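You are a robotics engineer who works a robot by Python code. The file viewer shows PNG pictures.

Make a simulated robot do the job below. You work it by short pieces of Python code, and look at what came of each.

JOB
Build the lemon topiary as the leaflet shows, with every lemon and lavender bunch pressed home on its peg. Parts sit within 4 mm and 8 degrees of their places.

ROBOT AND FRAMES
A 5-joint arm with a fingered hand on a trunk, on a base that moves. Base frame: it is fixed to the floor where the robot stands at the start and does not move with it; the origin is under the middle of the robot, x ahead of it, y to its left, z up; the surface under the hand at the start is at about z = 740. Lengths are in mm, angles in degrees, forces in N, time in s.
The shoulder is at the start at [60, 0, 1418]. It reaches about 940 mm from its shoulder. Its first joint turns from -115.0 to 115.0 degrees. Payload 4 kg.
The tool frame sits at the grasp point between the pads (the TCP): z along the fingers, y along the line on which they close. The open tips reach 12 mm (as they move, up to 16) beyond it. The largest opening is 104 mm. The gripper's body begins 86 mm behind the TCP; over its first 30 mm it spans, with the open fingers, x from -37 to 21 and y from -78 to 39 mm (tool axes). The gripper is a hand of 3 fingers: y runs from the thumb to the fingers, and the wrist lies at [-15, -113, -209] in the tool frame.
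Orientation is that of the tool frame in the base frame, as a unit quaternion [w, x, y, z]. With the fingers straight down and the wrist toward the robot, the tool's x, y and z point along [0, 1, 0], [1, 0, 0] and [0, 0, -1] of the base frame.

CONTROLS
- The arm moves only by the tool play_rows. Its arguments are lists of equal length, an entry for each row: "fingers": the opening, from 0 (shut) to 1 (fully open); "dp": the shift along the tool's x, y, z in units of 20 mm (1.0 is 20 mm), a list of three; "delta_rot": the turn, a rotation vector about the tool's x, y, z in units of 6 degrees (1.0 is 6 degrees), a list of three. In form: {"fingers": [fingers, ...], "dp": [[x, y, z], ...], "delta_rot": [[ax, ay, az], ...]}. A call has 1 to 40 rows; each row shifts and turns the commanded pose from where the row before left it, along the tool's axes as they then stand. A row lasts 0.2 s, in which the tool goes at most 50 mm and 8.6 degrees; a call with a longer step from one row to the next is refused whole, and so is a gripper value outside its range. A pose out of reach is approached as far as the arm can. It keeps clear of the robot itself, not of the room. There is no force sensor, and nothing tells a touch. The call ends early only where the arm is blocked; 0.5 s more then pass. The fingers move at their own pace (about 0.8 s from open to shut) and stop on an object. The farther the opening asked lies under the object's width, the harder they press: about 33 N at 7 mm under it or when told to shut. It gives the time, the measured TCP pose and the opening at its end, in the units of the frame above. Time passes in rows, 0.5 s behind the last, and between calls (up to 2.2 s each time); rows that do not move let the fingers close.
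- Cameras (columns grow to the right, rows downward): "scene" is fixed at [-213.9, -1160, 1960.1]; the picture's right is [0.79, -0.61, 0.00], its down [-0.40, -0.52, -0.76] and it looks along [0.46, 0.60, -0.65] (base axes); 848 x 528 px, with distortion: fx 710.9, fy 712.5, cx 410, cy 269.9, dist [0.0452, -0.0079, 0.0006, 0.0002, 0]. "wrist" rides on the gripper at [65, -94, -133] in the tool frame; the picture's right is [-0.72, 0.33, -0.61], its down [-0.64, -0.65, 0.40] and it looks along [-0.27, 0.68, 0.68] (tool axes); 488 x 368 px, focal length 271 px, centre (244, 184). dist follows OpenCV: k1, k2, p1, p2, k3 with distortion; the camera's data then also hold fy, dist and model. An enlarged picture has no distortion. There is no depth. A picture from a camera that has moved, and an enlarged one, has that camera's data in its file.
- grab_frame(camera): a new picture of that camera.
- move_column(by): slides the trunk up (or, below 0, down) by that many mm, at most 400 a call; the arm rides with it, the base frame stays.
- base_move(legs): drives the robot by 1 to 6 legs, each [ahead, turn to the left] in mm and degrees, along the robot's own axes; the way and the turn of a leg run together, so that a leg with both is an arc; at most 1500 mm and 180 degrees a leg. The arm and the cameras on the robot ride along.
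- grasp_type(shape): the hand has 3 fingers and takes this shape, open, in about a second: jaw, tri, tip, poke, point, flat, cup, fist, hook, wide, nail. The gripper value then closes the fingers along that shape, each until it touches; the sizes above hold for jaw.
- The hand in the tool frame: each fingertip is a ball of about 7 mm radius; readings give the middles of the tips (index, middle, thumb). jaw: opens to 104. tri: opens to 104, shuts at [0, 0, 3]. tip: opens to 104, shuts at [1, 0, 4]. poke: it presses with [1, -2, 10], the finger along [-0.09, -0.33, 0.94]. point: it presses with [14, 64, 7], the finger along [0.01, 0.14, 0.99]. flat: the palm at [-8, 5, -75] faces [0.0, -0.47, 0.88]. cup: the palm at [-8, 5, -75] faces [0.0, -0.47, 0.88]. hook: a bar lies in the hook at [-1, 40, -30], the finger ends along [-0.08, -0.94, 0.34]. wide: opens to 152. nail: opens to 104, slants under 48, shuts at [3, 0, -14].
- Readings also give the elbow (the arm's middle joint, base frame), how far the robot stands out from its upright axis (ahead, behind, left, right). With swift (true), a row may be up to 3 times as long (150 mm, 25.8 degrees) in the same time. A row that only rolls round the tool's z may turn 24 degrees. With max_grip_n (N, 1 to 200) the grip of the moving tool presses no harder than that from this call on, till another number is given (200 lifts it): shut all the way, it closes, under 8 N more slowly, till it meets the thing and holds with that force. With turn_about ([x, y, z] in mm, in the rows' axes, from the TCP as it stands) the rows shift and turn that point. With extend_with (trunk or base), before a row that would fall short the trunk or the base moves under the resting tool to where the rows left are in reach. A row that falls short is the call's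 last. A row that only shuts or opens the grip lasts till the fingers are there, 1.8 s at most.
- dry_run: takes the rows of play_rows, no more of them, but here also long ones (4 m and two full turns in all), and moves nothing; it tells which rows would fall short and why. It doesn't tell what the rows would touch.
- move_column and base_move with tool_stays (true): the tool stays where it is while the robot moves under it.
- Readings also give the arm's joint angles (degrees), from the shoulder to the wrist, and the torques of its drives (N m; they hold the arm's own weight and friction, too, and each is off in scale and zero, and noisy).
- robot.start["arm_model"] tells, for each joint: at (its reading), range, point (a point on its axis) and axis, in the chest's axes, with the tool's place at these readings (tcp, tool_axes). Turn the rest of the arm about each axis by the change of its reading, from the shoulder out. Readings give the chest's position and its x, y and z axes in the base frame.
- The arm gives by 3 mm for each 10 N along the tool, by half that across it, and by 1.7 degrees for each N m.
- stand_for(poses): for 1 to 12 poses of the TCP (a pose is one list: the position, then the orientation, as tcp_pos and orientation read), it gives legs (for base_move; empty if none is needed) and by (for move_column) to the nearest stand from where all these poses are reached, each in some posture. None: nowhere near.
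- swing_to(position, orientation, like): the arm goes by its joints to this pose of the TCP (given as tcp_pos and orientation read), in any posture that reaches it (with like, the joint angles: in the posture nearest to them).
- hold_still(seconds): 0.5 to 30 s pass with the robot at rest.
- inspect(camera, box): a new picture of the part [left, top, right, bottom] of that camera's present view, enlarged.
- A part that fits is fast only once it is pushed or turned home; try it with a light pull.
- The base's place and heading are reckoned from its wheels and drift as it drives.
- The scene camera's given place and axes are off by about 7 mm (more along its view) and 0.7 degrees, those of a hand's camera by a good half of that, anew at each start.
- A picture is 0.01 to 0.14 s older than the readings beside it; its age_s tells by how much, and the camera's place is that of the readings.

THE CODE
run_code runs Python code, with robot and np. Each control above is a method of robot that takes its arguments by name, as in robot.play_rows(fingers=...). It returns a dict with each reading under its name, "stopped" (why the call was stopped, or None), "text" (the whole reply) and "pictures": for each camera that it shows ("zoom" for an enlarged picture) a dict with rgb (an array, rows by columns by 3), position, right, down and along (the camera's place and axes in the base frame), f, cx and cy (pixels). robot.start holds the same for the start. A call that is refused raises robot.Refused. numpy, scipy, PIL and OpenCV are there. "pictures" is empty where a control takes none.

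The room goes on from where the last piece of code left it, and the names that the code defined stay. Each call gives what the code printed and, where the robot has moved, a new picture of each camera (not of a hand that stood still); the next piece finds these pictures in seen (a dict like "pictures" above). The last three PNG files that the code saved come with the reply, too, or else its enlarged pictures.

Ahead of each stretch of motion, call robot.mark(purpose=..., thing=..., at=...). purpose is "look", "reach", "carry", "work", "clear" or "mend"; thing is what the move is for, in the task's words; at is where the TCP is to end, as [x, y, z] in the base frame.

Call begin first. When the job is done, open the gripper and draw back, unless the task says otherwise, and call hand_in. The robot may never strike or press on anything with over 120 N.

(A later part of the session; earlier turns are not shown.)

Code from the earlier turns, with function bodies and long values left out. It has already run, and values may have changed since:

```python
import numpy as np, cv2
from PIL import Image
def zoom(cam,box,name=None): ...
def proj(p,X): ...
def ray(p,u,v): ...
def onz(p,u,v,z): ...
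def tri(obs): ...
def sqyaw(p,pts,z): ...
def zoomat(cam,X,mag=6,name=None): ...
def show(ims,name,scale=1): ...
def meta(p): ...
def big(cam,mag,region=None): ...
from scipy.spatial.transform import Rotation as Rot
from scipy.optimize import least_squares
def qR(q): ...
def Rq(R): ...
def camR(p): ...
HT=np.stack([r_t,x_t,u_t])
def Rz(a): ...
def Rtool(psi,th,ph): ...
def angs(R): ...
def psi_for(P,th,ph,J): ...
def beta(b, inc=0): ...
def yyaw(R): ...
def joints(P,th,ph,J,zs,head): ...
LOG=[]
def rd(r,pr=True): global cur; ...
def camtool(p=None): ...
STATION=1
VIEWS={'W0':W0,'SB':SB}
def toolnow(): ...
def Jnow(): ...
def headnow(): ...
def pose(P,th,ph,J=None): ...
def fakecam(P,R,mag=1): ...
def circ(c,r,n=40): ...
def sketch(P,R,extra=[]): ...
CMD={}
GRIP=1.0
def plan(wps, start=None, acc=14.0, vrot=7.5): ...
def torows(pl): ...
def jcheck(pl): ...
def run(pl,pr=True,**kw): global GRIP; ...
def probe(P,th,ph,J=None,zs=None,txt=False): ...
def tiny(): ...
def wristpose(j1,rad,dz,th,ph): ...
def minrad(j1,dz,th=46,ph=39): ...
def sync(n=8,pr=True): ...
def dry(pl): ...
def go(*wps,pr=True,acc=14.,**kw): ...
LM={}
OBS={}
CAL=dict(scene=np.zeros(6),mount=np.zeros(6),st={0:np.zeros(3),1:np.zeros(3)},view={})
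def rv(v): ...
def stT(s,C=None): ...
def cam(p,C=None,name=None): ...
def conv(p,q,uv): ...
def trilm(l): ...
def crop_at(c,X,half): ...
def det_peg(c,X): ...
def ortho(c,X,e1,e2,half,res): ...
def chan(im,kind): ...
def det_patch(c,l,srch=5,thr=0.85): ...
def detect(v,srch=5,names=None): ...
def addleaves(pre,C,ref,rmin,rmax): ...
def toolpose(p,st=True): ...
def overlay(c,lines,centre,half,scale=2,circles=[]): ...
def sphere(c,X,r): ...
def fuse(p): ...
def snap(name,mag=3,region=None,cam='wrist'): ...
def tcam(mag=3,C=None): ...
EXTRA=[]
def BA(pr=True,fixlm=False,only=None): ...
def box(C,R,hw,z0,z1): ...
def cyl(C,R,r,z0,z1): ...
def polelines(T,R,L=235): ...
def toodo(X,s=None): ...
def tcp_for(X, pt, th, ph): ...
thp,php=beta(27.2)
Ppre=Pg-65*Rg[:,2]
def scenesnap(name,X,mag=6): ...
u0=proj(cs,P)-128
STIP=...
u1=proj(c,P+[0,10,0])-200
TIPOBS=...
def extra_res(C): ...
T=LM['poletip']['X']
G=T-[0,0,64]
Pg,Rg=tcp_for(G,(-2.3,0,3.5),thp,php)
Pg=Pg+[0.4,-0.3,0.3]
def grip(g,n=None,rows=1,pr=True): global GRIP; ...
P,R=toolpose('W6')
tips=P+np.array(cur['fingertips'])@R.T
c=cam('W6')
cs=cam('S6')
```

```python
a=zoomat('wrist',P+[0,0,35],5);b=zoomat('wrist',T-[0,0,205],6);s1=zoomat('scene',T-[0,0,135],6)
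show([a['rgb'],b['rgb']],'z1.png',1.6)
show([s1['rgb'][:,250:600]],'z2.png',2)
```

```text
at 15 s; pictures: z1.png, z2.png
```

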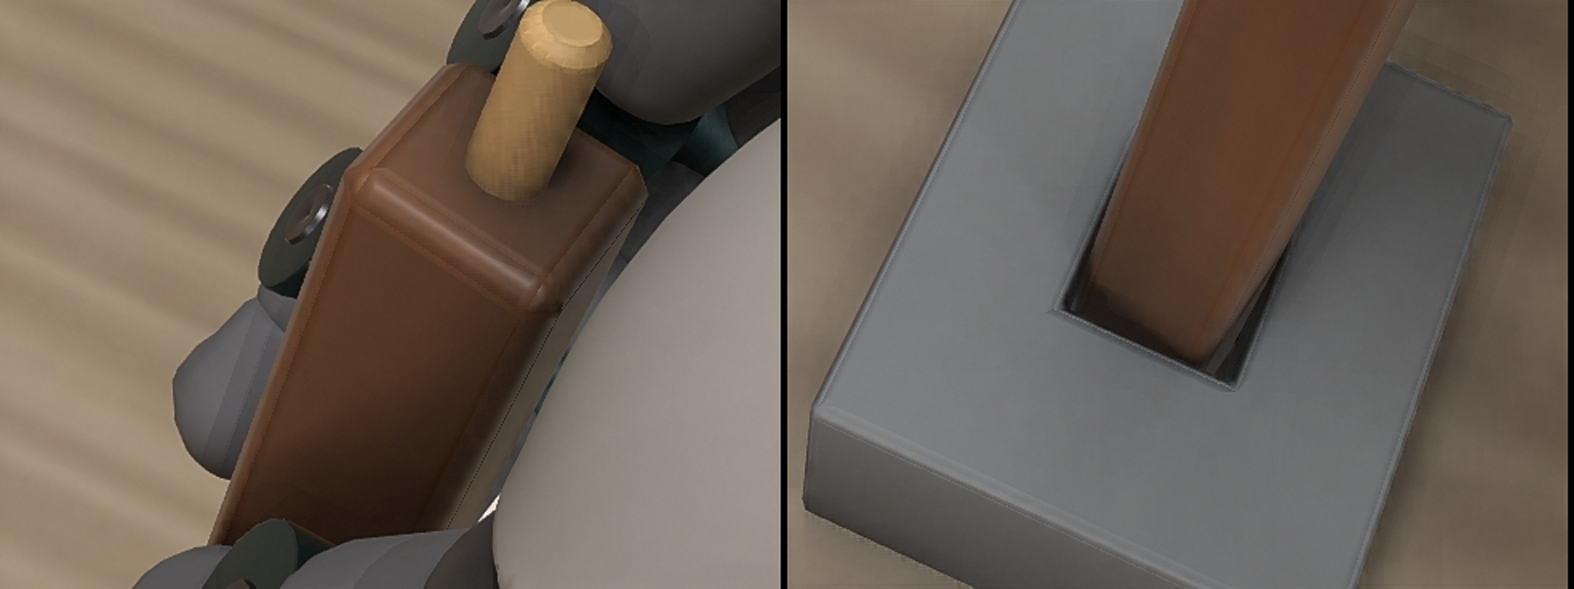

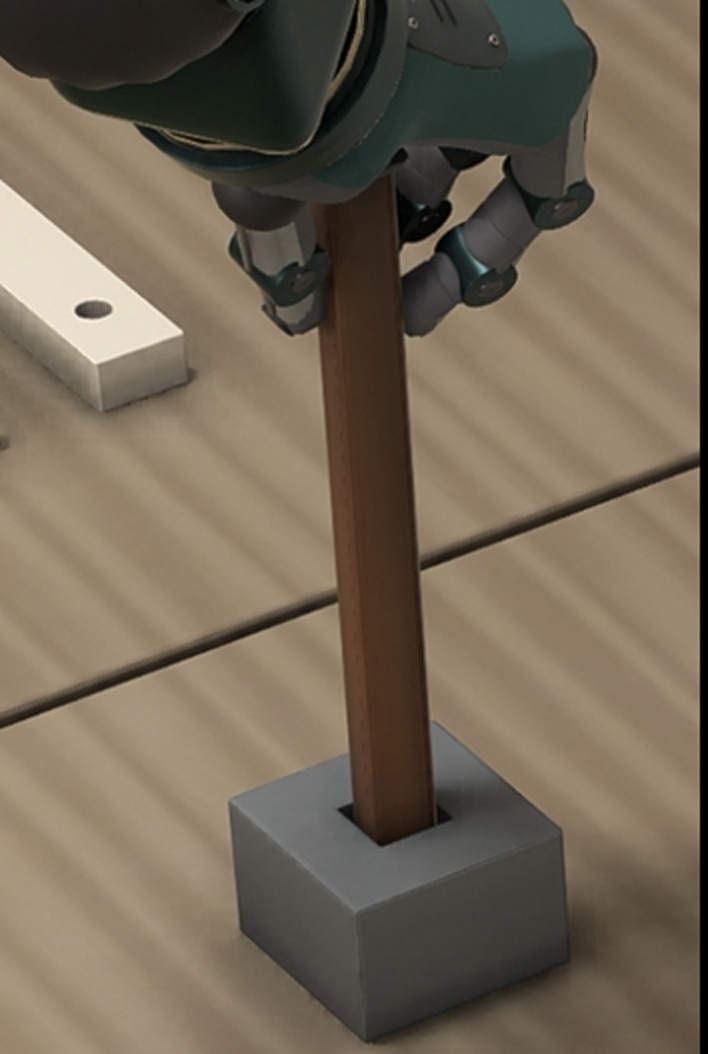

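```python
def wz(p,like):
    # camera for an extra wrist zoom taken at the same rest as view 'like'
    c=cam(like);c.update(f=p['f'],cx=p['cx'],cy=p['cy'],rgb=p['rgb']);return c
def sz(p): p['cam']='scene';return cam(p)
ca=wz(a,'W6');cb=wz(b,'W6');cs1=sz(s1)
pts=[onz(ca,u/1.6,v/1.6,976) for u,v in[(376,168),(540,279),(628,172),(462,66)]]
for i in range(4): d=pts[(i+1)%4]-pts[i];print(np.degrees(np.arctan2(d[1],d[0])),np.linalg.norm(d))
print(np.mean(pts,0),onz(ca,573/1.6,23/1.6,990.2),T)
tt=onz(ca,573/1.6,23/1.6,990.2)
print('hole',[onz(cb,(u-787)/1.6,v/1.6,778.5) for u,v in[(1060,310),(1236,385)]])
print('tips',tips,'pole tip in tool',R.T@(tt-P))
def rotto(u,yaw):
    u=np.array(u,float)/np.linalg.norm(u);ax=np.cross([0,0,1],u);return Rot.from_rotvec(ax).as_matrix()@Rz(yaw)
Rp=rotto(tt-np.array([T[0],T[1],762]),-11)
show([overlay(ca,polelines(tt,Rp),tt-[0,0,25],180,1.6),overlay(cs1,polelines(tt,Rp),tt-[0,0,140],180,1.6)],'z1.png')
```

```text
-106.07886573315366 13.116832773042416
-14.991201556135612 12.536926642090378
74.82361519966037 13.739369586422107
167.90925569017787 12.348165477778588
[671.46 357.97 976.  ] [671.82 357.45 990.2 ] [670.25 361.07 990.17]
hole [array([660.05, 371.05, 778.5 ]), array([660.26, 350.31, 778.5 ])]
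tips [[678.33 368.08 929.57]
 [681.74 354.07 921.03]
 [657.54 363.86 927.02]] pole tip in tool [ 23.39   0.95 -56.21]
at 15 s; pictures: z1.png
```

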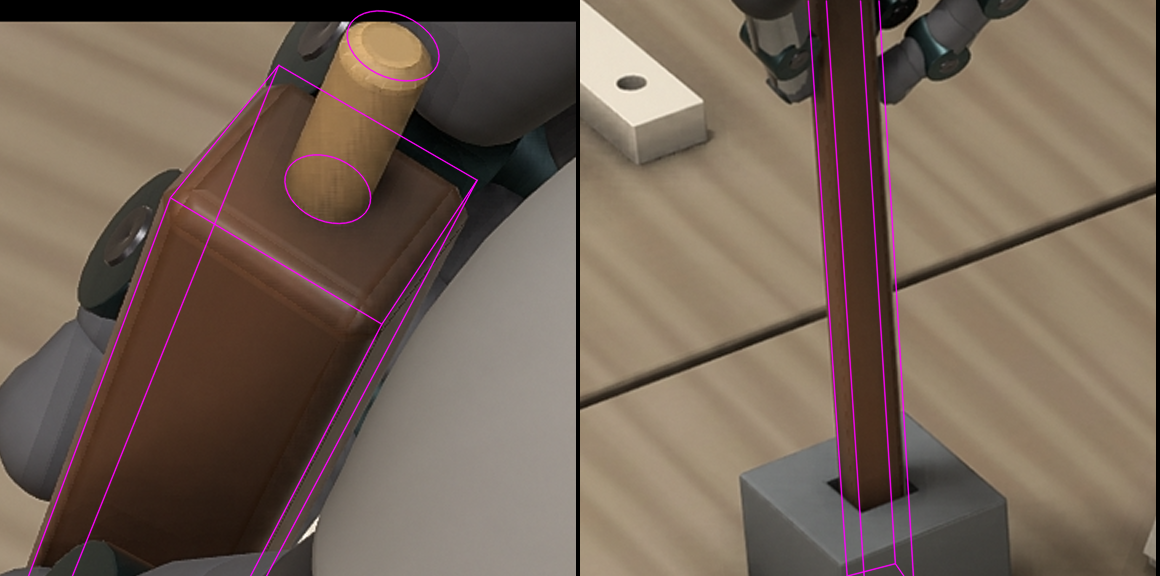

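```python
robot.mark(purpose='mend',thing='pole',at=(CMD['P']+[0,-6,0]).tolist())
r=grip(0.33)
snap('W7',3,(122,92,366,368));scenesnap('S7',T-[0,0,135]);detect('W7')
P,R=toolpose('W7');tips=P+np.array(cur['fingertips'])@R.T;print(P,CMD['P'])
c=cam('W7');cs=cam('S7');Rp=Rz(-14)
show([overlay(c,[sphere(c,t,7) for t in tips]+polelines(T,Rp),P-[0,0,20],270,1.4),overlay(cs,[sphere(cs,t,7) for t in tips]+polelines(T,Rp),T-[0,0,135],250,1.5)],'z1.png')
```

```text
t 16.4 grip 35.5 [[6.6, 25.3, 4.2], [-11.4, 25.5, 3.6], [-0.2, -24.6, 3.3]] None
[670.57 361.45 930.09] [670.66 361.22 930.64]
at 16 s; pictures: scene, wrist, t.png, z1.png
```

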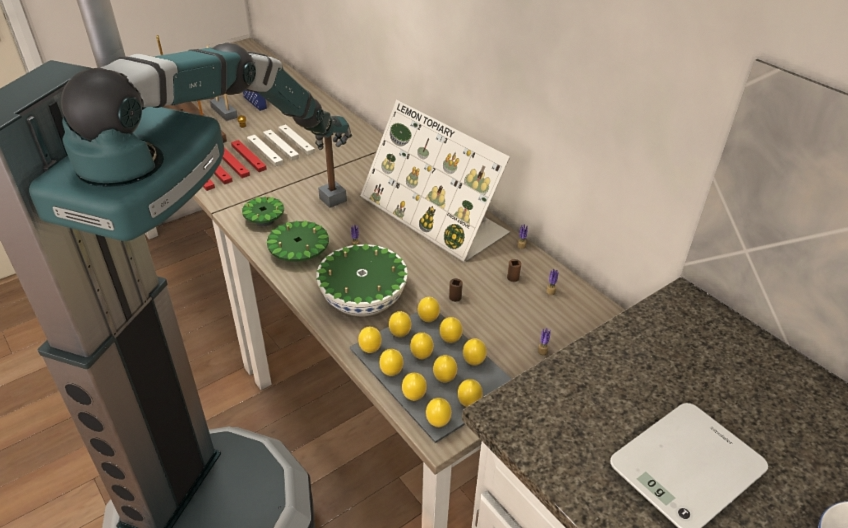

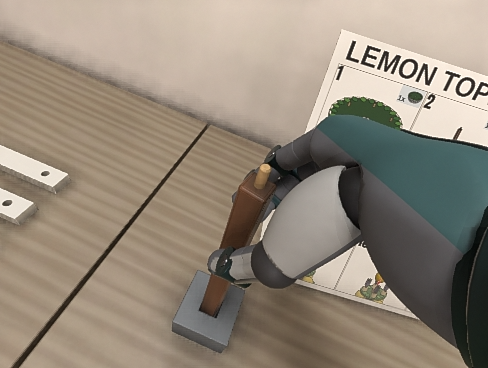

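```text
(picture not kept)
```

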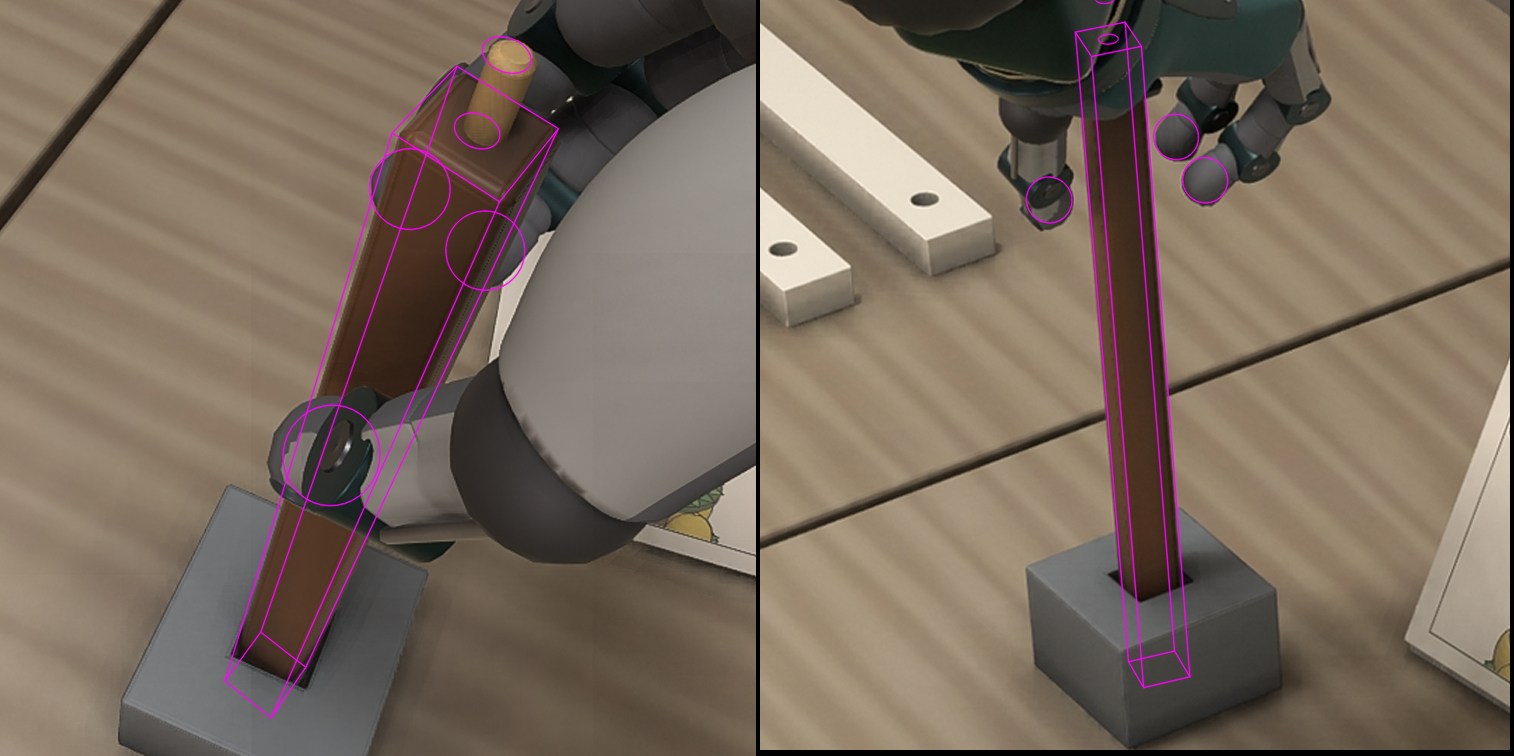

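```python
r=go(dict(d=(0,-6.2,0),v=10))
r=grip(0,20)
def poleyaw(name):
    snap(name,3,(122,92,366,368));detect(name)
    P,R=toolpose(name);a=zoomat('wrist',P+[0,3,42],6);s1=zoomat('scene',P-[0,0,70],6)
    return P,R,wz(a,name),sz(s1)
P,R,ca,cs1=poleyaw('W8')
show([ca['rgb'],cs1['rgb'][:,300:560]],'z1.png',1.6)
```

```text
t 17.1 rows 1 P [671.29 357.08 930.49] err [ 0.63  2.06 -0.15] ang [29.86 45.2  40.47] aerr [-0.02 -0.06 -0.02] grip 35.4 tq [-0.85, -23.99, -7.67, -0.75, 0.03] 
t 18.6 grip 12.9 [[6.4, 17.5, 4.3], [-11.0, 9.0, 5.3], [0.2, -17.9, 3.4]] None
at 19 s; pictures: scene, wrist, t.png, z1.png
```

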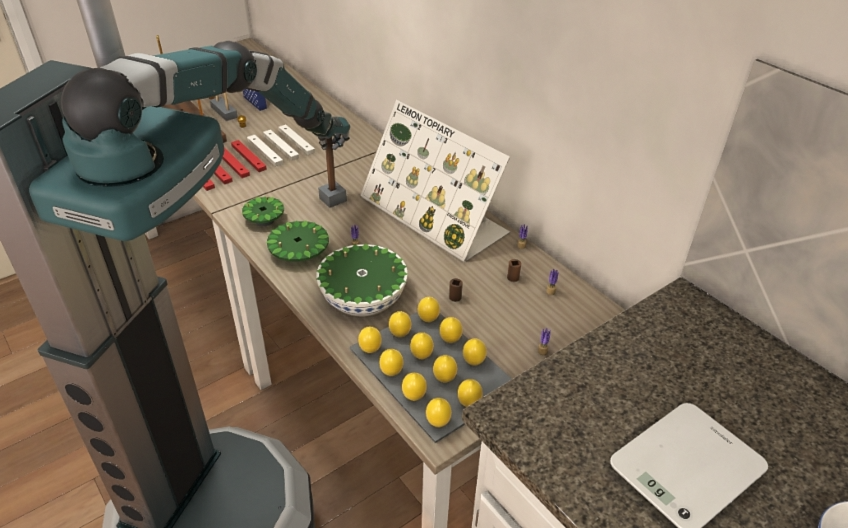

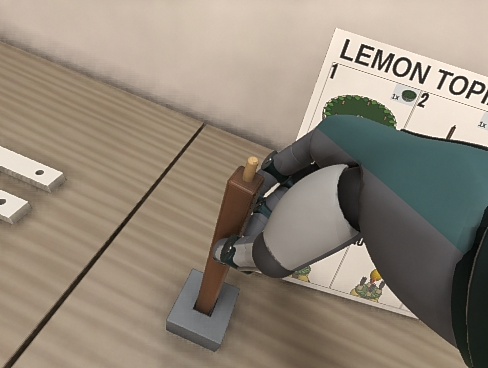

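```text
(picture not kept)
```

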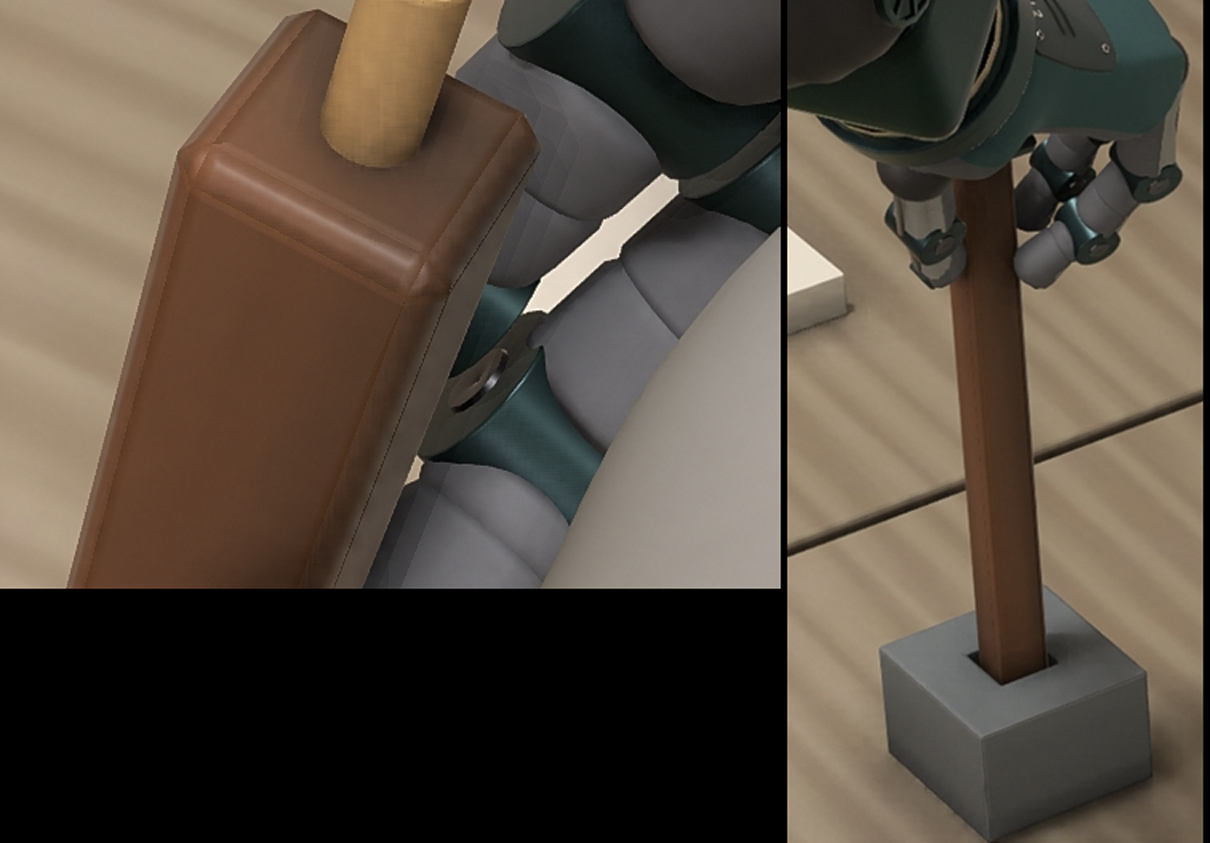

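```python
pts=[onz(ca,u/1.6,v/1.6,976) for u,v in[(212,143),(424,249),(517,113),(317,12)]]
for i in range(4): d=pts[(i+1)%4]-pts[i];print(np.degrees(np.arctan2(d[1],d[0])),np.linalg.norm(d))
tt=np.mean(pts,0)+[0,0,14];print(tt,P,CAL['view'].get('W8'),cur['tcp_pos'])
tips=P+np.array(cur['fingertips'])@R.T;print(tips)
c=cam('W8');Rp=rotto(tt-np.array([T[0],T[1],745]),-12)
show([overlay(c,[sphere(c,t,7) for t in tips]+polelines(tt,Rp),P-[0,0,0],200,1.7),overlay(cs1,[sphere(cs1,t,7) for t in tips]+polelines(tt,Rp),P,85,4)],'z1.png')
```

```text
-96.28894448468346 13.200373887141705
-8.737456214495163 12.856436200200223
82.72199095276063 13.233167728832083
171.44013567045798 13.083399053971046
[673.52 362.34 990.  ] [671.27 356.17 930.08] None [671.3, 355.4, 929.8]
[[688.95 363.4  929.19]
 [680.09 348.59 920.34]
 [653.42 358.33 927.13]]
at 19 s; pictures: z1.png
```

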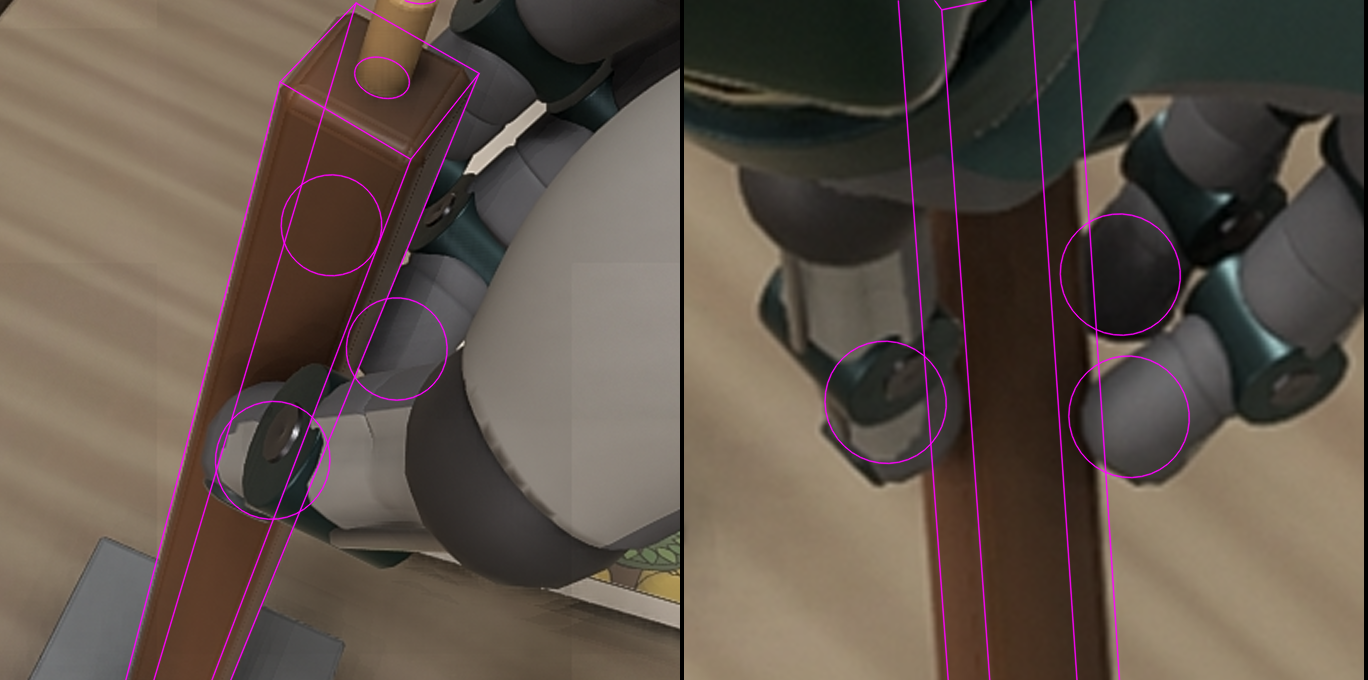

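```python
robot.mark(purpose='carry',thing='pole',at=(CMD['P']+[0,0,60]).tolist())
r=grip(0,30)
r=go(dict(d=(0,0,60),v=16));print(cur['fingertips'])
snap('W9',3,(122,92,366,368));detect('W9');P,R=toolpose('W9')
a=zoomat('wrist',P+[0,3,45],5);ca=wz(a,'W9');scenesnap('S9',P-[0,0,95]);cs1=cam('S9')
b=zoomat('wrist',P+[0,3,-180],5);cb=wz(b,'W9')
show([np.vstack([ca['rgb'],cb['rgb']]),cv2.resize(cs1['rgb'][:,300:560],None,fx=1.396,fy=1.396)],'z1.png',1.4)
```

```text
t 19.3 grip 11.3 [[7.3, 14.0, 4.1], [-11.3, 11.9, 3.4], [-0.3, -11.9, 2.1]] None
t 20.8 rows 5 P [670.25 354.23 990.2 ] err [-0.41 -0.78 -0.44] ang [29.72 45.28 40.44] aerr [-0.16  0.02 -0.06] grip 5.2 tq [-0.8, -24.82, -7.52, -0.94, 0.04] 
[[11.1, 14.5, 4.8], [-10.3, 0.7, 0.0], [-2.2, -7.4, 1.9]]
at 21 s; pictures: scene, wrist, t.png, z1.png
```

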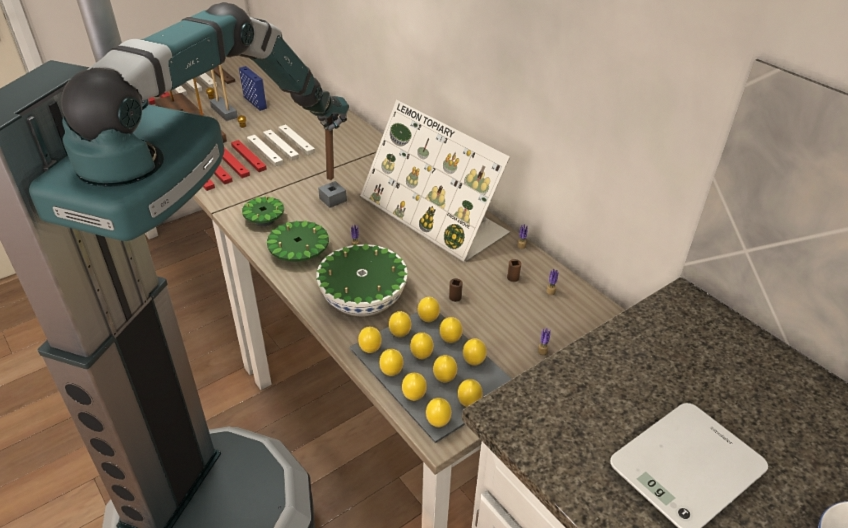

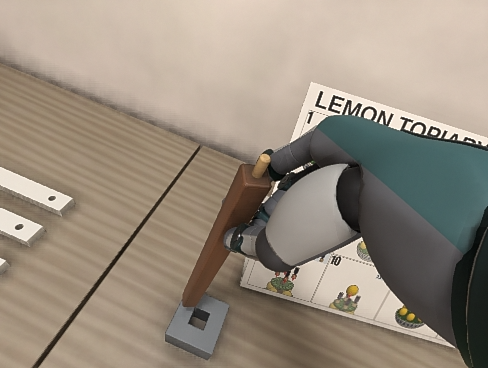

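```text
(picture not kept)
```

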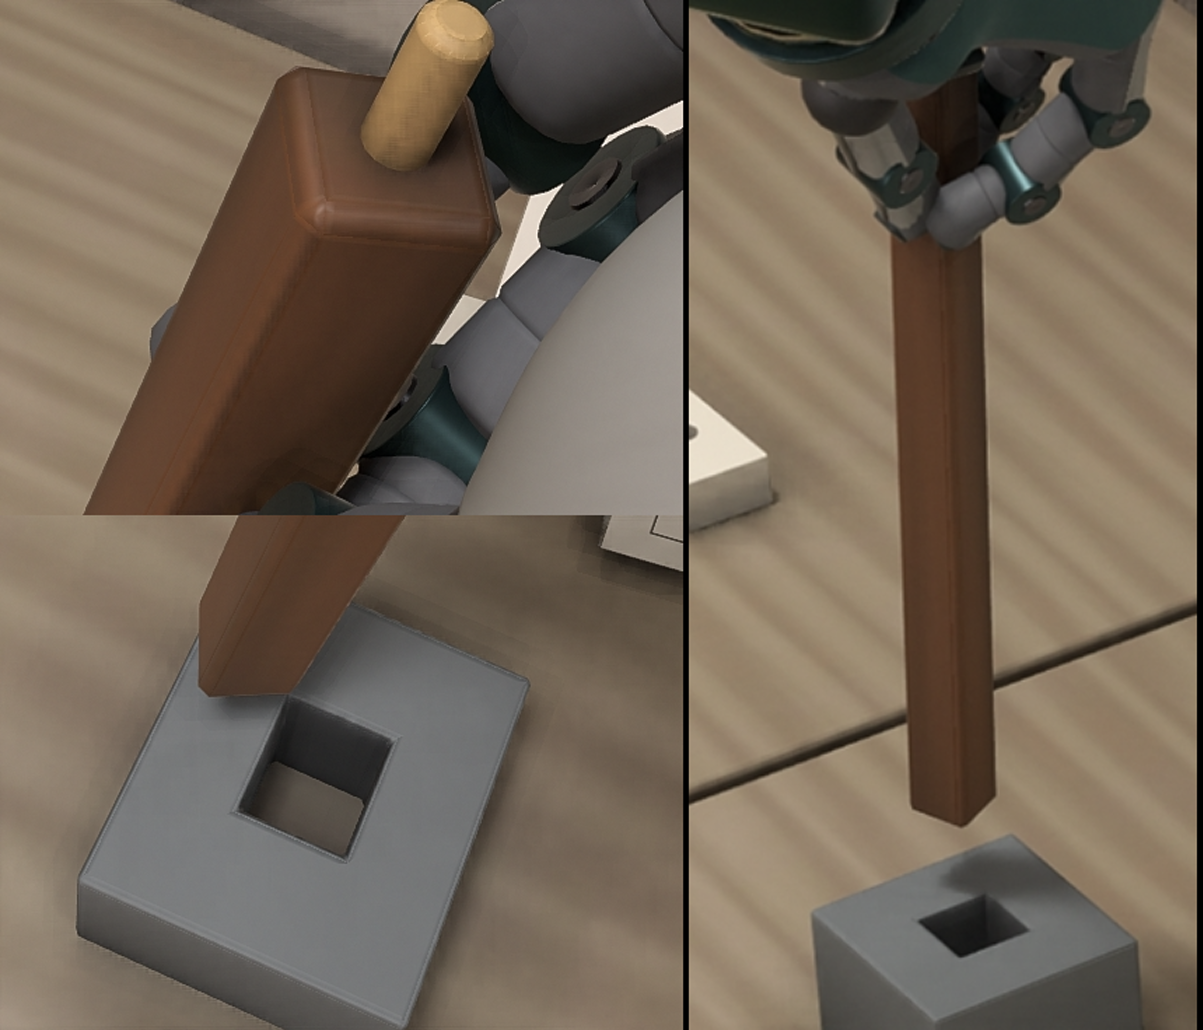

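```python
def sample(im,uv): return cv2.remap(im,uv[...,0].astype(np.float32),uv[...,1].astype(np.float32),cv2.INTER_LINEAR,borderMode=cv2.BORDER_CONSTANT)
def rsq(hw=8,rc=1.6):
    a=np.linspace(0,np.pi/2,5);return np.vstack([np.c_[np.cos(a+k*np.pi/2),np.sin(a+k*np.pi/2)]*rc+(hw-rc)*np.sqrt(2)*np.array([np.cos(np.pi/4+k*np.pi/2),np.sin(np.pi/4+k*np.pi/2)]) for k in range(4)])
def prism_sil(c,T,R,sec,zs):
    # two silhouette lines of a prism with section sec, at heights zs along its axis
    cl=R.T@(c['position']-T);a=np.arctan2(sec[:,1]-cl[1],sec[:,0]-cl[0])-np.arctan2(-cl[1],-cl[0]);a=(a+np.pi)%(2*np.pi)-np.pi
    return [T+np.c_[np.tile(sec[i],(len(zs),1)),zs]@R.T for i in(a.argmin(),a.argmax())]
def edge_search(c,X,tang,rng,img=None,minmag=6):
    im=c.get('_g')
    if im is None: im=c['_g']=cv2.GaussianBlur(c['rgb'].astype(np.float32),(0,0),0.8)
    uv=proj(c,X);t=proj(c,X+tang*0.5)-uv;t/=np.linalg.norm(t,axis=1)[:,None];n=np.c_[-t[:,1],t[:,0]]
    s=np.arange(-rng,rng+.01,.5);pr=sum(sample(im,uv[:,None]+s[None,:,None]*n[:,None]+k*t[:,None]) for k in(-2,-1,0,1,2))/5
    g=np.linalg.norm(pr[:,2:]-pr[:,:-2],axis=2);g2=g*np.exp(-.5*(s[1:-1]/(rng*1.2))**2);i=g2.argmax(1).clip(1,g.shape[1]-2);k=np.arange(len(i))
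    den=g[k,i-1]+g[k,i+1]-2*g[k,i];d=s[1:-1][i]+np.clip(np.where(den<0,(g[k,i-1]-g[k,i+1])/(2*np.minimum(den,-1e-6)),0),-1,1)*.5
    h,w_=im.shape[:2];ok=(g[k,i]>minmag)&(uv[:,0]>rng+3)&(uv[:,0]<w_-rng-3)&(uv[:,1]>rng+3)&(uv[:,1]<h-rng-3)
    return uv+d[:,None]*n,n,ok
PL=247.
def fitpole(T,R,pts,sil=[],rngs=(6,4,3),fitL=False):
    # pts: (cam, model point(fn of L), uv, sigma); sil: (cam, zs, side mask)
    global PL
    sec=rsq()
    def mk(x): return T+x[:3],R@rv(x[3:6]),PL+x[6]
    E=[];x=np.zeros(7)
    def res(x):
        t,r,L=mk(x);o=[(proj(c,t+r@np.array([m[0],m[1],m[2] if m[2] is not None else -L]))-uv)/s for c,m,uv,s in pts]
        for c,zs,side,e,n,ok in E: o.append((((proj(c,prism_sil(c,t,r,sec,zs)[side])-e)*n).sum(1))[ok]/1.5)
        return np.concatenate(o+[[x[6]/(10 if fitL else .01)],x[:3]/20,x[3:6]/20])
    x=least_squares(res,x,loss='soft_l1').x
    for rng in (rngs if sil else []):
        t,r,L=mk(x);E=[]
        for c,zs,sides in sil:
            for side in sides: E.append((c,zs,side)+edge_search(c,prism_sil(c,t,r,sec,zs)[side],r[:,2],rng))
        x=least_squares(res,x,loss='cauchy').x
    t,r,PL=mk(x);rr=res(x)
    print('tip',t,'axis',np.degrees(r[:2,2]),'yaw',round(np.degrees(np.arctan2(r[1,0],r[0,0])),2),'L',round(PL,2),'bottom',t-PL*r[:,2],'res',rr[:2*len(pts)].round(1),np.median(np.abs(rr)).round(2))
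    return t,r
k=7.5
f2=lambda u,v:np.array([(u-688)/1.954+300,v/1.954])
pts=[(ca,(0,0,0),np.array([455,22])/1.4,1.5),(ca,(-6.6,6.6,-14),np.array([325,203])/1.4,3),(ca,(-6.6,-6.6,-14),np.array([482,214])/1.4,3),(ca,(6.6,6.6,-14),np.array([303,70])/1.4,3),
(cb,(-k,k,None),np.array([204,693-515])/1.4,2),(cb,(-k,-k,None),np.array([288,693-515])/1.4,2),(cb,(k,k,None),np.array([200,603-515])/1.4,3),
(cs1,(-k,k,None),f2(911,808),1),(cs1,(-k,-k,None),f2(963,826),1),(cs1,(k,-k,None),f2(996,795),1)]
c9=cam('W9')
Tp,Rp=fitpole(P+[0,0,60],Rz(28),pts,[(cs1,np.arange(-90,-235,-6.),(0,1)),(c9,np.arange(-25,-230,-8.),(0,)),(c9,np.arange(-130,-230,-8.),(1,))],fitL=True)
tips=P+np.array(cur['fingertips'])@R.T;print('tips in pole frame',(tips-Tp)@Rp)
def polelines(T,R,L=None): return box(T,R,8,-14,-(L or PL))+cyl(T,R,2.8,0,-14)
show([overlay(c9,[sphere(c9,t,7) for t in tips]+polelines(Tp,Rp),P-[0,0,0],260,1.2),overlay(cs1,[sphere(cs1,t,7) for t in tips]+polelines(Tp,Rp),P-[0,0,90],260,1.2)],'z1.png')
```

```text
tip [ 674.94  355.5  1052.58] axis [-0.55 -5.5 ] yaw 26.42 L 251.89 bottom [677.35 379.71 801.87] res [ 1.5 -0.1 -0.2  0.1  0.9  1.1 -0.3  0.2 -3.   3.9 -1.1  2.  -0.8  2.   0.   7.8 -0.2  8.3 -1.2  7.7] 0.42
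tips in pole frame [[ 10.72  -0.01 -62.46]
 [-11.66 -12.64 -65.81]
 [-14.94  -1.57 -64.53]]
at 21 s; pictures: z1.png
```

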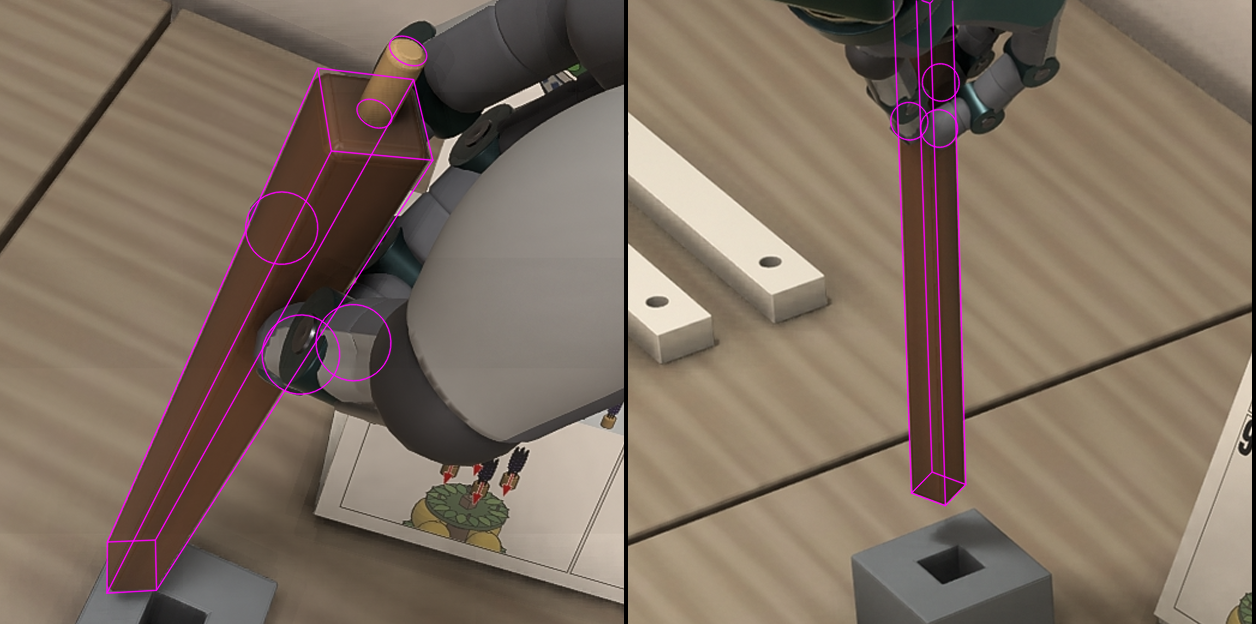

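```python
PL=247.
Tp,Rp=fitpole(Tp,Rp,pts,[(cs1,np.arange(-90,-235,-6.),(0,1)),(c9,np.arange(-25,-230,-8.),(0,)),(c9,np.arange(-130,-230,-8.),(1,))])
def upang(up):
    h=HT@up/np.linalg.norm(up);return np.degrees(np.arcsin(-h[0])),np.degrees(np.arctan2(h[1],h[2]))
Rt=R.T@Rp;Bt=R.T@(Tp-PL*Rp[:,2]-P)
th1,ph1=upang(Rt[:,2]);print(th1,ph1,Bt)
SK=LM['sock']['X']
Ph,Rh=tcp_for(SK+[0,0,10],Bt,th1,ph1);print(Ph,angs(Rh),'pole yaw',np.degrees(np.arctan2(*(Rh@Rt)[1::-1,0])),joints(Ph,th1,ph1,Jnow(),1419,headnow()))
pg=np.array([LM[l]['X'] for l in ['b27','b88','b147','b207','b267','b326']]);BC=pg.mean(0);d=pg-BC
BY=np.degrees(np.angle(np.exp(6j*np.arctan2(d[:,1],d[:,0])).mean())/6)-30;print(BC,SK,np.linalg.norm(d,axis=1),BY,BY+60)
ims=[]
for v,hf in [('W2',50),('W3',50),('SB',50)]:
    c=cam(v);ims.append(overlay(c,box(np.r_[BC[:2],SK[2]],Rz(-2.6),8.6,0,-30),SK,hf,5))
show(ims,'z1.png')
```

```text
tip [ 675.58  355.64 1051.95] axis [-0.3  -5.46] yaw 27.41 L 247.0 bottom [676.89 379.18 806.08] res [ 0.6  0.1 -0.1  0.3  0.7  0.7 -0.8  0.6 -0.2 -0.1  2.3 -2.5  0.6 -1.  -1.  -6.4 -0.9 -6.1 -2.3 -6.8] 0.44
48.02166228255549 33.578904524055964 [-62.06   5.85 175.05]
[ 502.69  -36.69 1004.29] [-2.2  48.02 33.58] pole yaw 0.5850626552829578 [-54.51  61.19 123.16 -46.33  33.58 397.  ]
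[510.86 -32.99 815.39] [510.82 -33.02 808.68] [78.16 78.11 78.08 78.23 78.07 78.12] -1.977454697706662 58.02254530229334
at 21 s; pictures: z1.png
```

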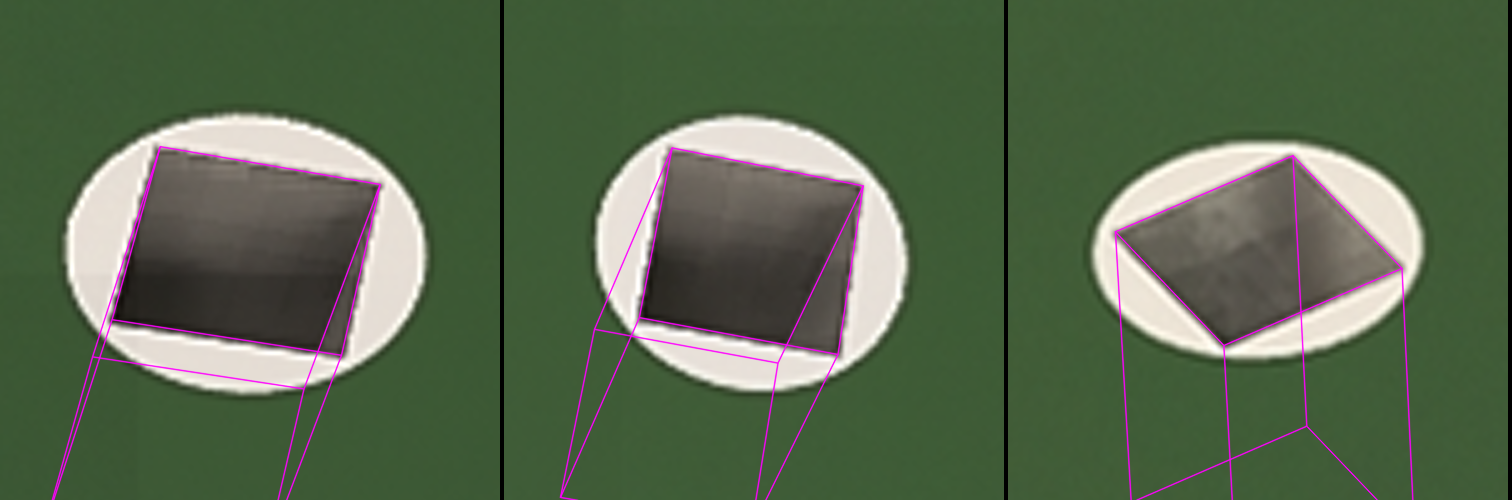

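```python
SK=np.array([510.85,-33.0,808.7])
Ph,Rh=tcp_for(SK+[0,0,9],Bt,th1,ph1)
robot.mark(purpose='carry',thing='pole',at=Ph.tolist())
r=go(dict(P=(655,320,1040),b=40,v=30),dict(P=Ph+[0,0,38],th=th1,ph=ph1,b=22,v=36),dict(P=Ph,v=14),acc=8);print(cur['fingertips'])
snap('W10');detect('W10');scenesnap('S10',SK+[0,0,60]);detect('S10');BA(pr=2)
P,R=toolpose('W10');Rp=R@Rt;Tp=P+R@Bt+PL*Rp[:,2];print(P,Tp)
c=cam('W10');cs=cam('S10');b=zoomat('wrist',SK,6);cb=wz(b,'W10')
show([overlay(c,polelines(Tp,Rp),Tp-[0,0,14],90,2.8),overlay(cb,polelines(Tp,Rp),SK,90,2.8),overlay(cs,polelines(Tp,Rp),SK+[0,0,15],63,4)],'z1.png')
```

```text
t 25.1 rows 19 P [ 501.55  -35.88 1003.41] err [-1.16  0.79  0.1 ] ang [-2.45 48.02 33.51] aerr [-0.25 -0.   -0.07] grip 5.9 tq [-0.63, -18.35, -2.49, -0.91, 0.04] 
[[1.3, 14.8, 3.8], [-10.3, -2.1, -2.5], [3.2, -11.1, 3.3]]
scene [15.64 -3.38  6.54 -0.24 -0.23  0.89] mount [-1.09  3.19 -7.15 -0.19  0.04 -0.24] sd [0.43 0.51 0.73 0.12 0.1  0.08] extra [ 0.43  0.82 -0.83  0.54 -0.06 -2.8  -0.46  0.4   0.64  0.88  1.03  0.81 -0.77 -0.62 -0.46 -0.39 -0.4  -1.15]
st {0: array([-1.79, -1.12,  0.82])}
W10 33 med 0.11 max 0.5 Bl3 [-0.33  0.31 -0.31 -0.01  0.03  0.02]
S10 35 med 0.21 max 0.5 Bl19 
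[ 502.34  -35.92 1003.66] [ 510.5   -32.28 1065.05]
at 25 s; pictures: scene, wrist, t.png, z1.png
```

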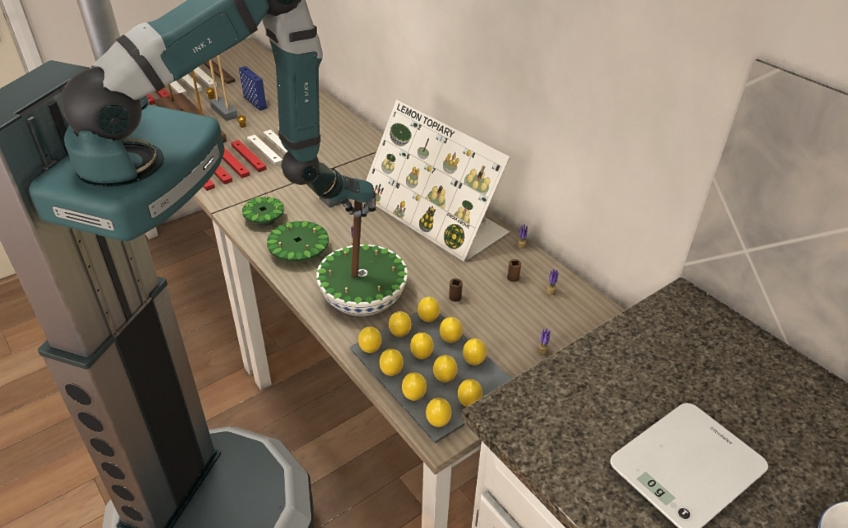

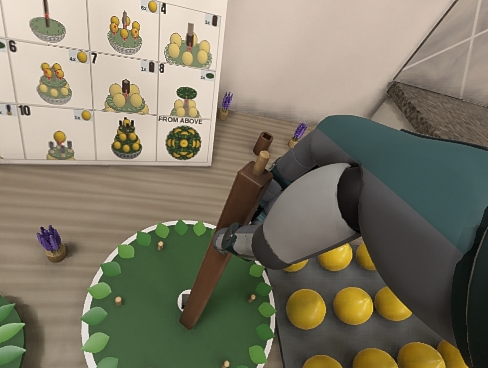

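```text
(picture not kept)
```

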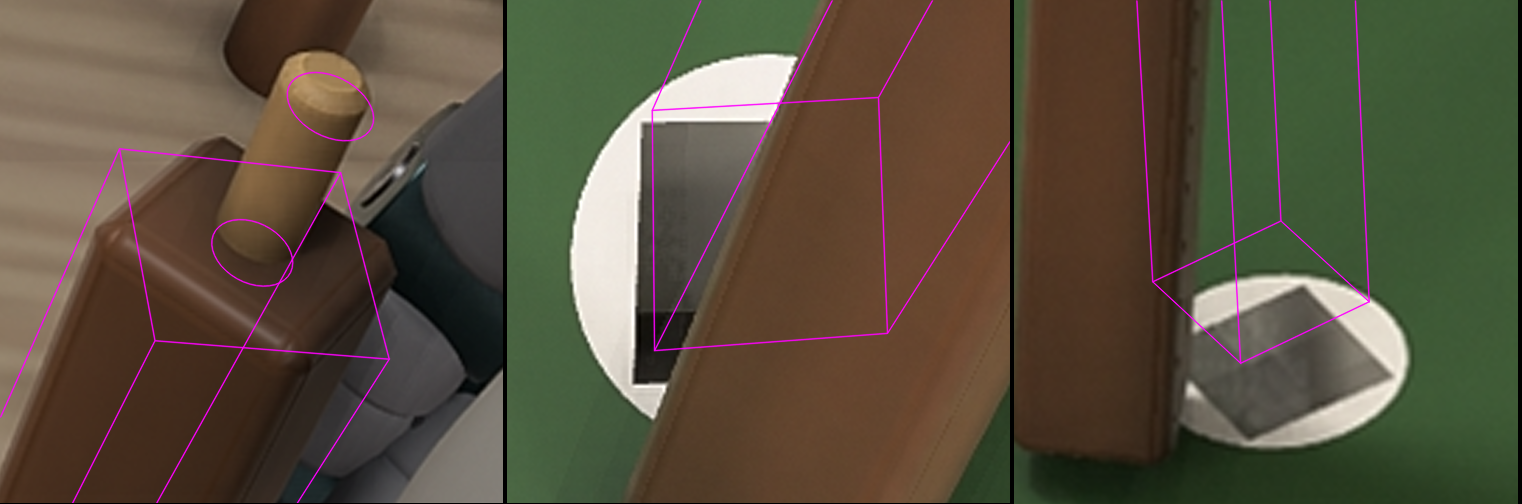

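```python
a=zoomat('wrist',Tp-[0,0,12],6);ca=wz(a,'W10');b=zoomat('wrist',SK+[-20,0,15],6);cb=wz(b,'W10')
u,v=proj(cs,SK+[-20,0,15]).round().astype(int);print(u,v)
show([ca['rgb'],cb['rgb'],cv2.resize(cs['rgb'][v-46:v+46,u-46:u+46],None,fx=4,fy=4,interpolation=cv2.INTER_CUBIC)],'z1.png')
```

```text
387 382
at 25 s; pictures: z1.png
```

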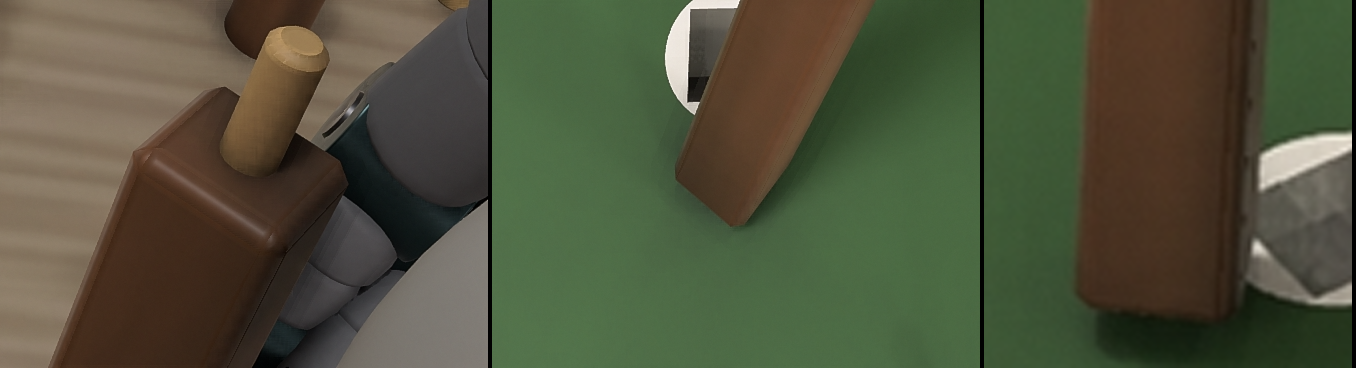

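```python
k=7.5
f3=lambda uu,vv:np.array([(uu-984)/4+u-46-.375,vv/4+v-46-.375])
pts=[(ca,(0,0,0),np.array([300,42]),1.5),(ca,(-6.6,6.6,-14),np.array([155,149]),3),(ca,(-6.6,-6.6,-14),np.array([274,232]),3),(ca,(6.6,6.6,-14),np.array([224,89]),3),(ca,(6.6,-6.6,-14),np.array([336,160]),3),
(cb,(-k,k,None),np.array([677-492,179]),2),(cb,(-k,-k,None),np.array([738-492,227]),2),
(cs,(-k,k,None),f3(1081,303),1),(cs,(-k,-k,None),f3(1232,320),1)]
c=cam('W10')
Tp,Rp=fitpole(Tp,Rz(-42),pts,[(cs,np.arange(-150,-240,-5.),(0,1)),(c,np.arange(-25,-50,-8.),(0,)),(c,np.arange(-130,-235,-8.),(0,1))])
tips=P+np.array(cur['fingertips'])@R.T;print('tips in pole frame',(tips-Tp)@Rp)
Rt=R.T@Rp;Bt=R.T@(Tp-PL*Rp[:,2]-P);th1,ph1=upang(Rt[:,2]);print(th1,ph1,Bt)
Ph,Rh=tcp_for(SK+[0,0,10],Bt,th1,ph1);print(Ph,angs(Rh),'pole yaw',np.degrees(np.arctan2(*(Rh@Rt)[1::-1,0])))
for l in LOG[-6:]: print(l['t'],l['grip_width'],l['fingertips'])
```

```text
tip [ 515.1   -34.06 1063.05] axis [ 5.68 -0.41] yaw -45.6 L 247.0 bottom [490.59 -32.31 817.28] res [  0.4   0.9  -0.3  -1.   -1.9  -1.    1.9   0.3   0.9   2.3   1.5 -10.6   0.2  -6.3   7.3 -31.9 -38.1 -14.3] 0.24
tips in pole frame [[ 10.42   0.51 -61.98]
 [ -1.97 -16.99 -62.45]
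 [-14.82  -5.52 -63.03]]
42.33549139048529 33.35912810956166 [-71.23 -11.53 172.28]
[ 504.06  -35.34 1005.35] [-2.01 42.34 33.36] pole yaw -44.984742350335694
16.4 35.5 [[6.6, 25.3, 4.2], [-11.4, 25.5, 3.6], [-0.2, -24.6, 3.3]]
17.1 35.4 [[6.2, 24.1, 4.8], [-11.2, 25.0, 3.0], [-0.2, -24.6, 3.3]]
18.6 12.9 [[6.4, 17.5, 4.3], [-11.0, 9.0, 5.3], [0.2, -17.9, 3.4]]
19.3 11.3 [[7.3, 14.0, 4.1], [-11.3, 11.9, 3.4], [-0.3, -11.9, 2.1]]
20.8 5.2 [[11.1, 14.5, 4.8], [-10.3, 0.7, 0.0], [-2.2, -7.4, 1.9]]
25.1 5.9 [[1.3, 14.8, 3.8], [-10.3, -2.1, -2.5], [3.2, -11.1, 3.3]]
at 25 s; pictures: none, as the robot has not moved
```

```python
robot.mark(purpose='mend',thing='pole',at=CMD['P'].tolist())
r=grip(0,10,rows=3)
r=rd(robot.hold_still(seconds=1.5),False);print(cur['t'],cur['grip_width'],cur['fingertips'])
def look3(name,Xt,Xb):
    global c,cs,ca,cb,P,R,u,v
    snap('W'+name,3,(0,0,326,368));detect('W'+name);scenesnap('S'+name,Xb+[0,0,55]);BA(pr=1,fixlm=True,only=['W'+name])
    P,R=toolpose('W'+name);c=cam('W'+name);cs=cam('S'+name)
    ca=wz(zoomat('wrist',toodo(Xt),6),'W'+name);cb=wz(zoomat('wrist',toodo(Xb),6),'W'+name)
    u,v=proj(cs,Xb).round().astype(int)
    show([ca['rgb'],cb['rgb'],cv2.resize(cs['rgb'][v-46:v+46,u-46:u+46],None,fx=4,fy=4,interpolation=cv2.INTER_CUBIC)],'z1.png')
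look3('11',Tp-[0,0,12],SK+[-15,0,12])
```

```text
t 26.1 grip 6.0 [[5.7, 14.0, 3.8], [-10.1, 4.1, 1.1], [0.6, -11.7, 4.0]] None
27.6 6.8 [[5.7, 14.0, 3.8], [-10.8, 4.0, 1.7], [-0.3, -11.5, 3.3]]
st {}
W11 34 med 0.12 max 0.6 Bl2 [ 0.54 -0.19 -0.    0.02  0.01  0.01]
at 28 s; pictures: scene, wrist, t.png, z1.png
```

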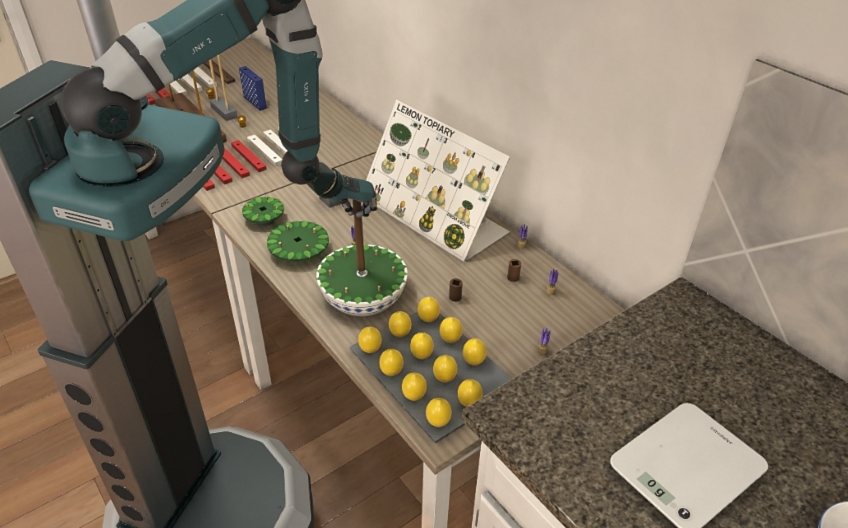

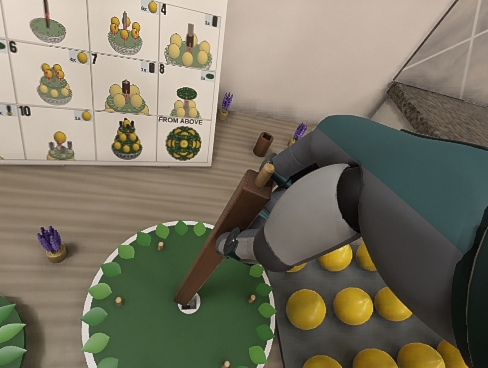

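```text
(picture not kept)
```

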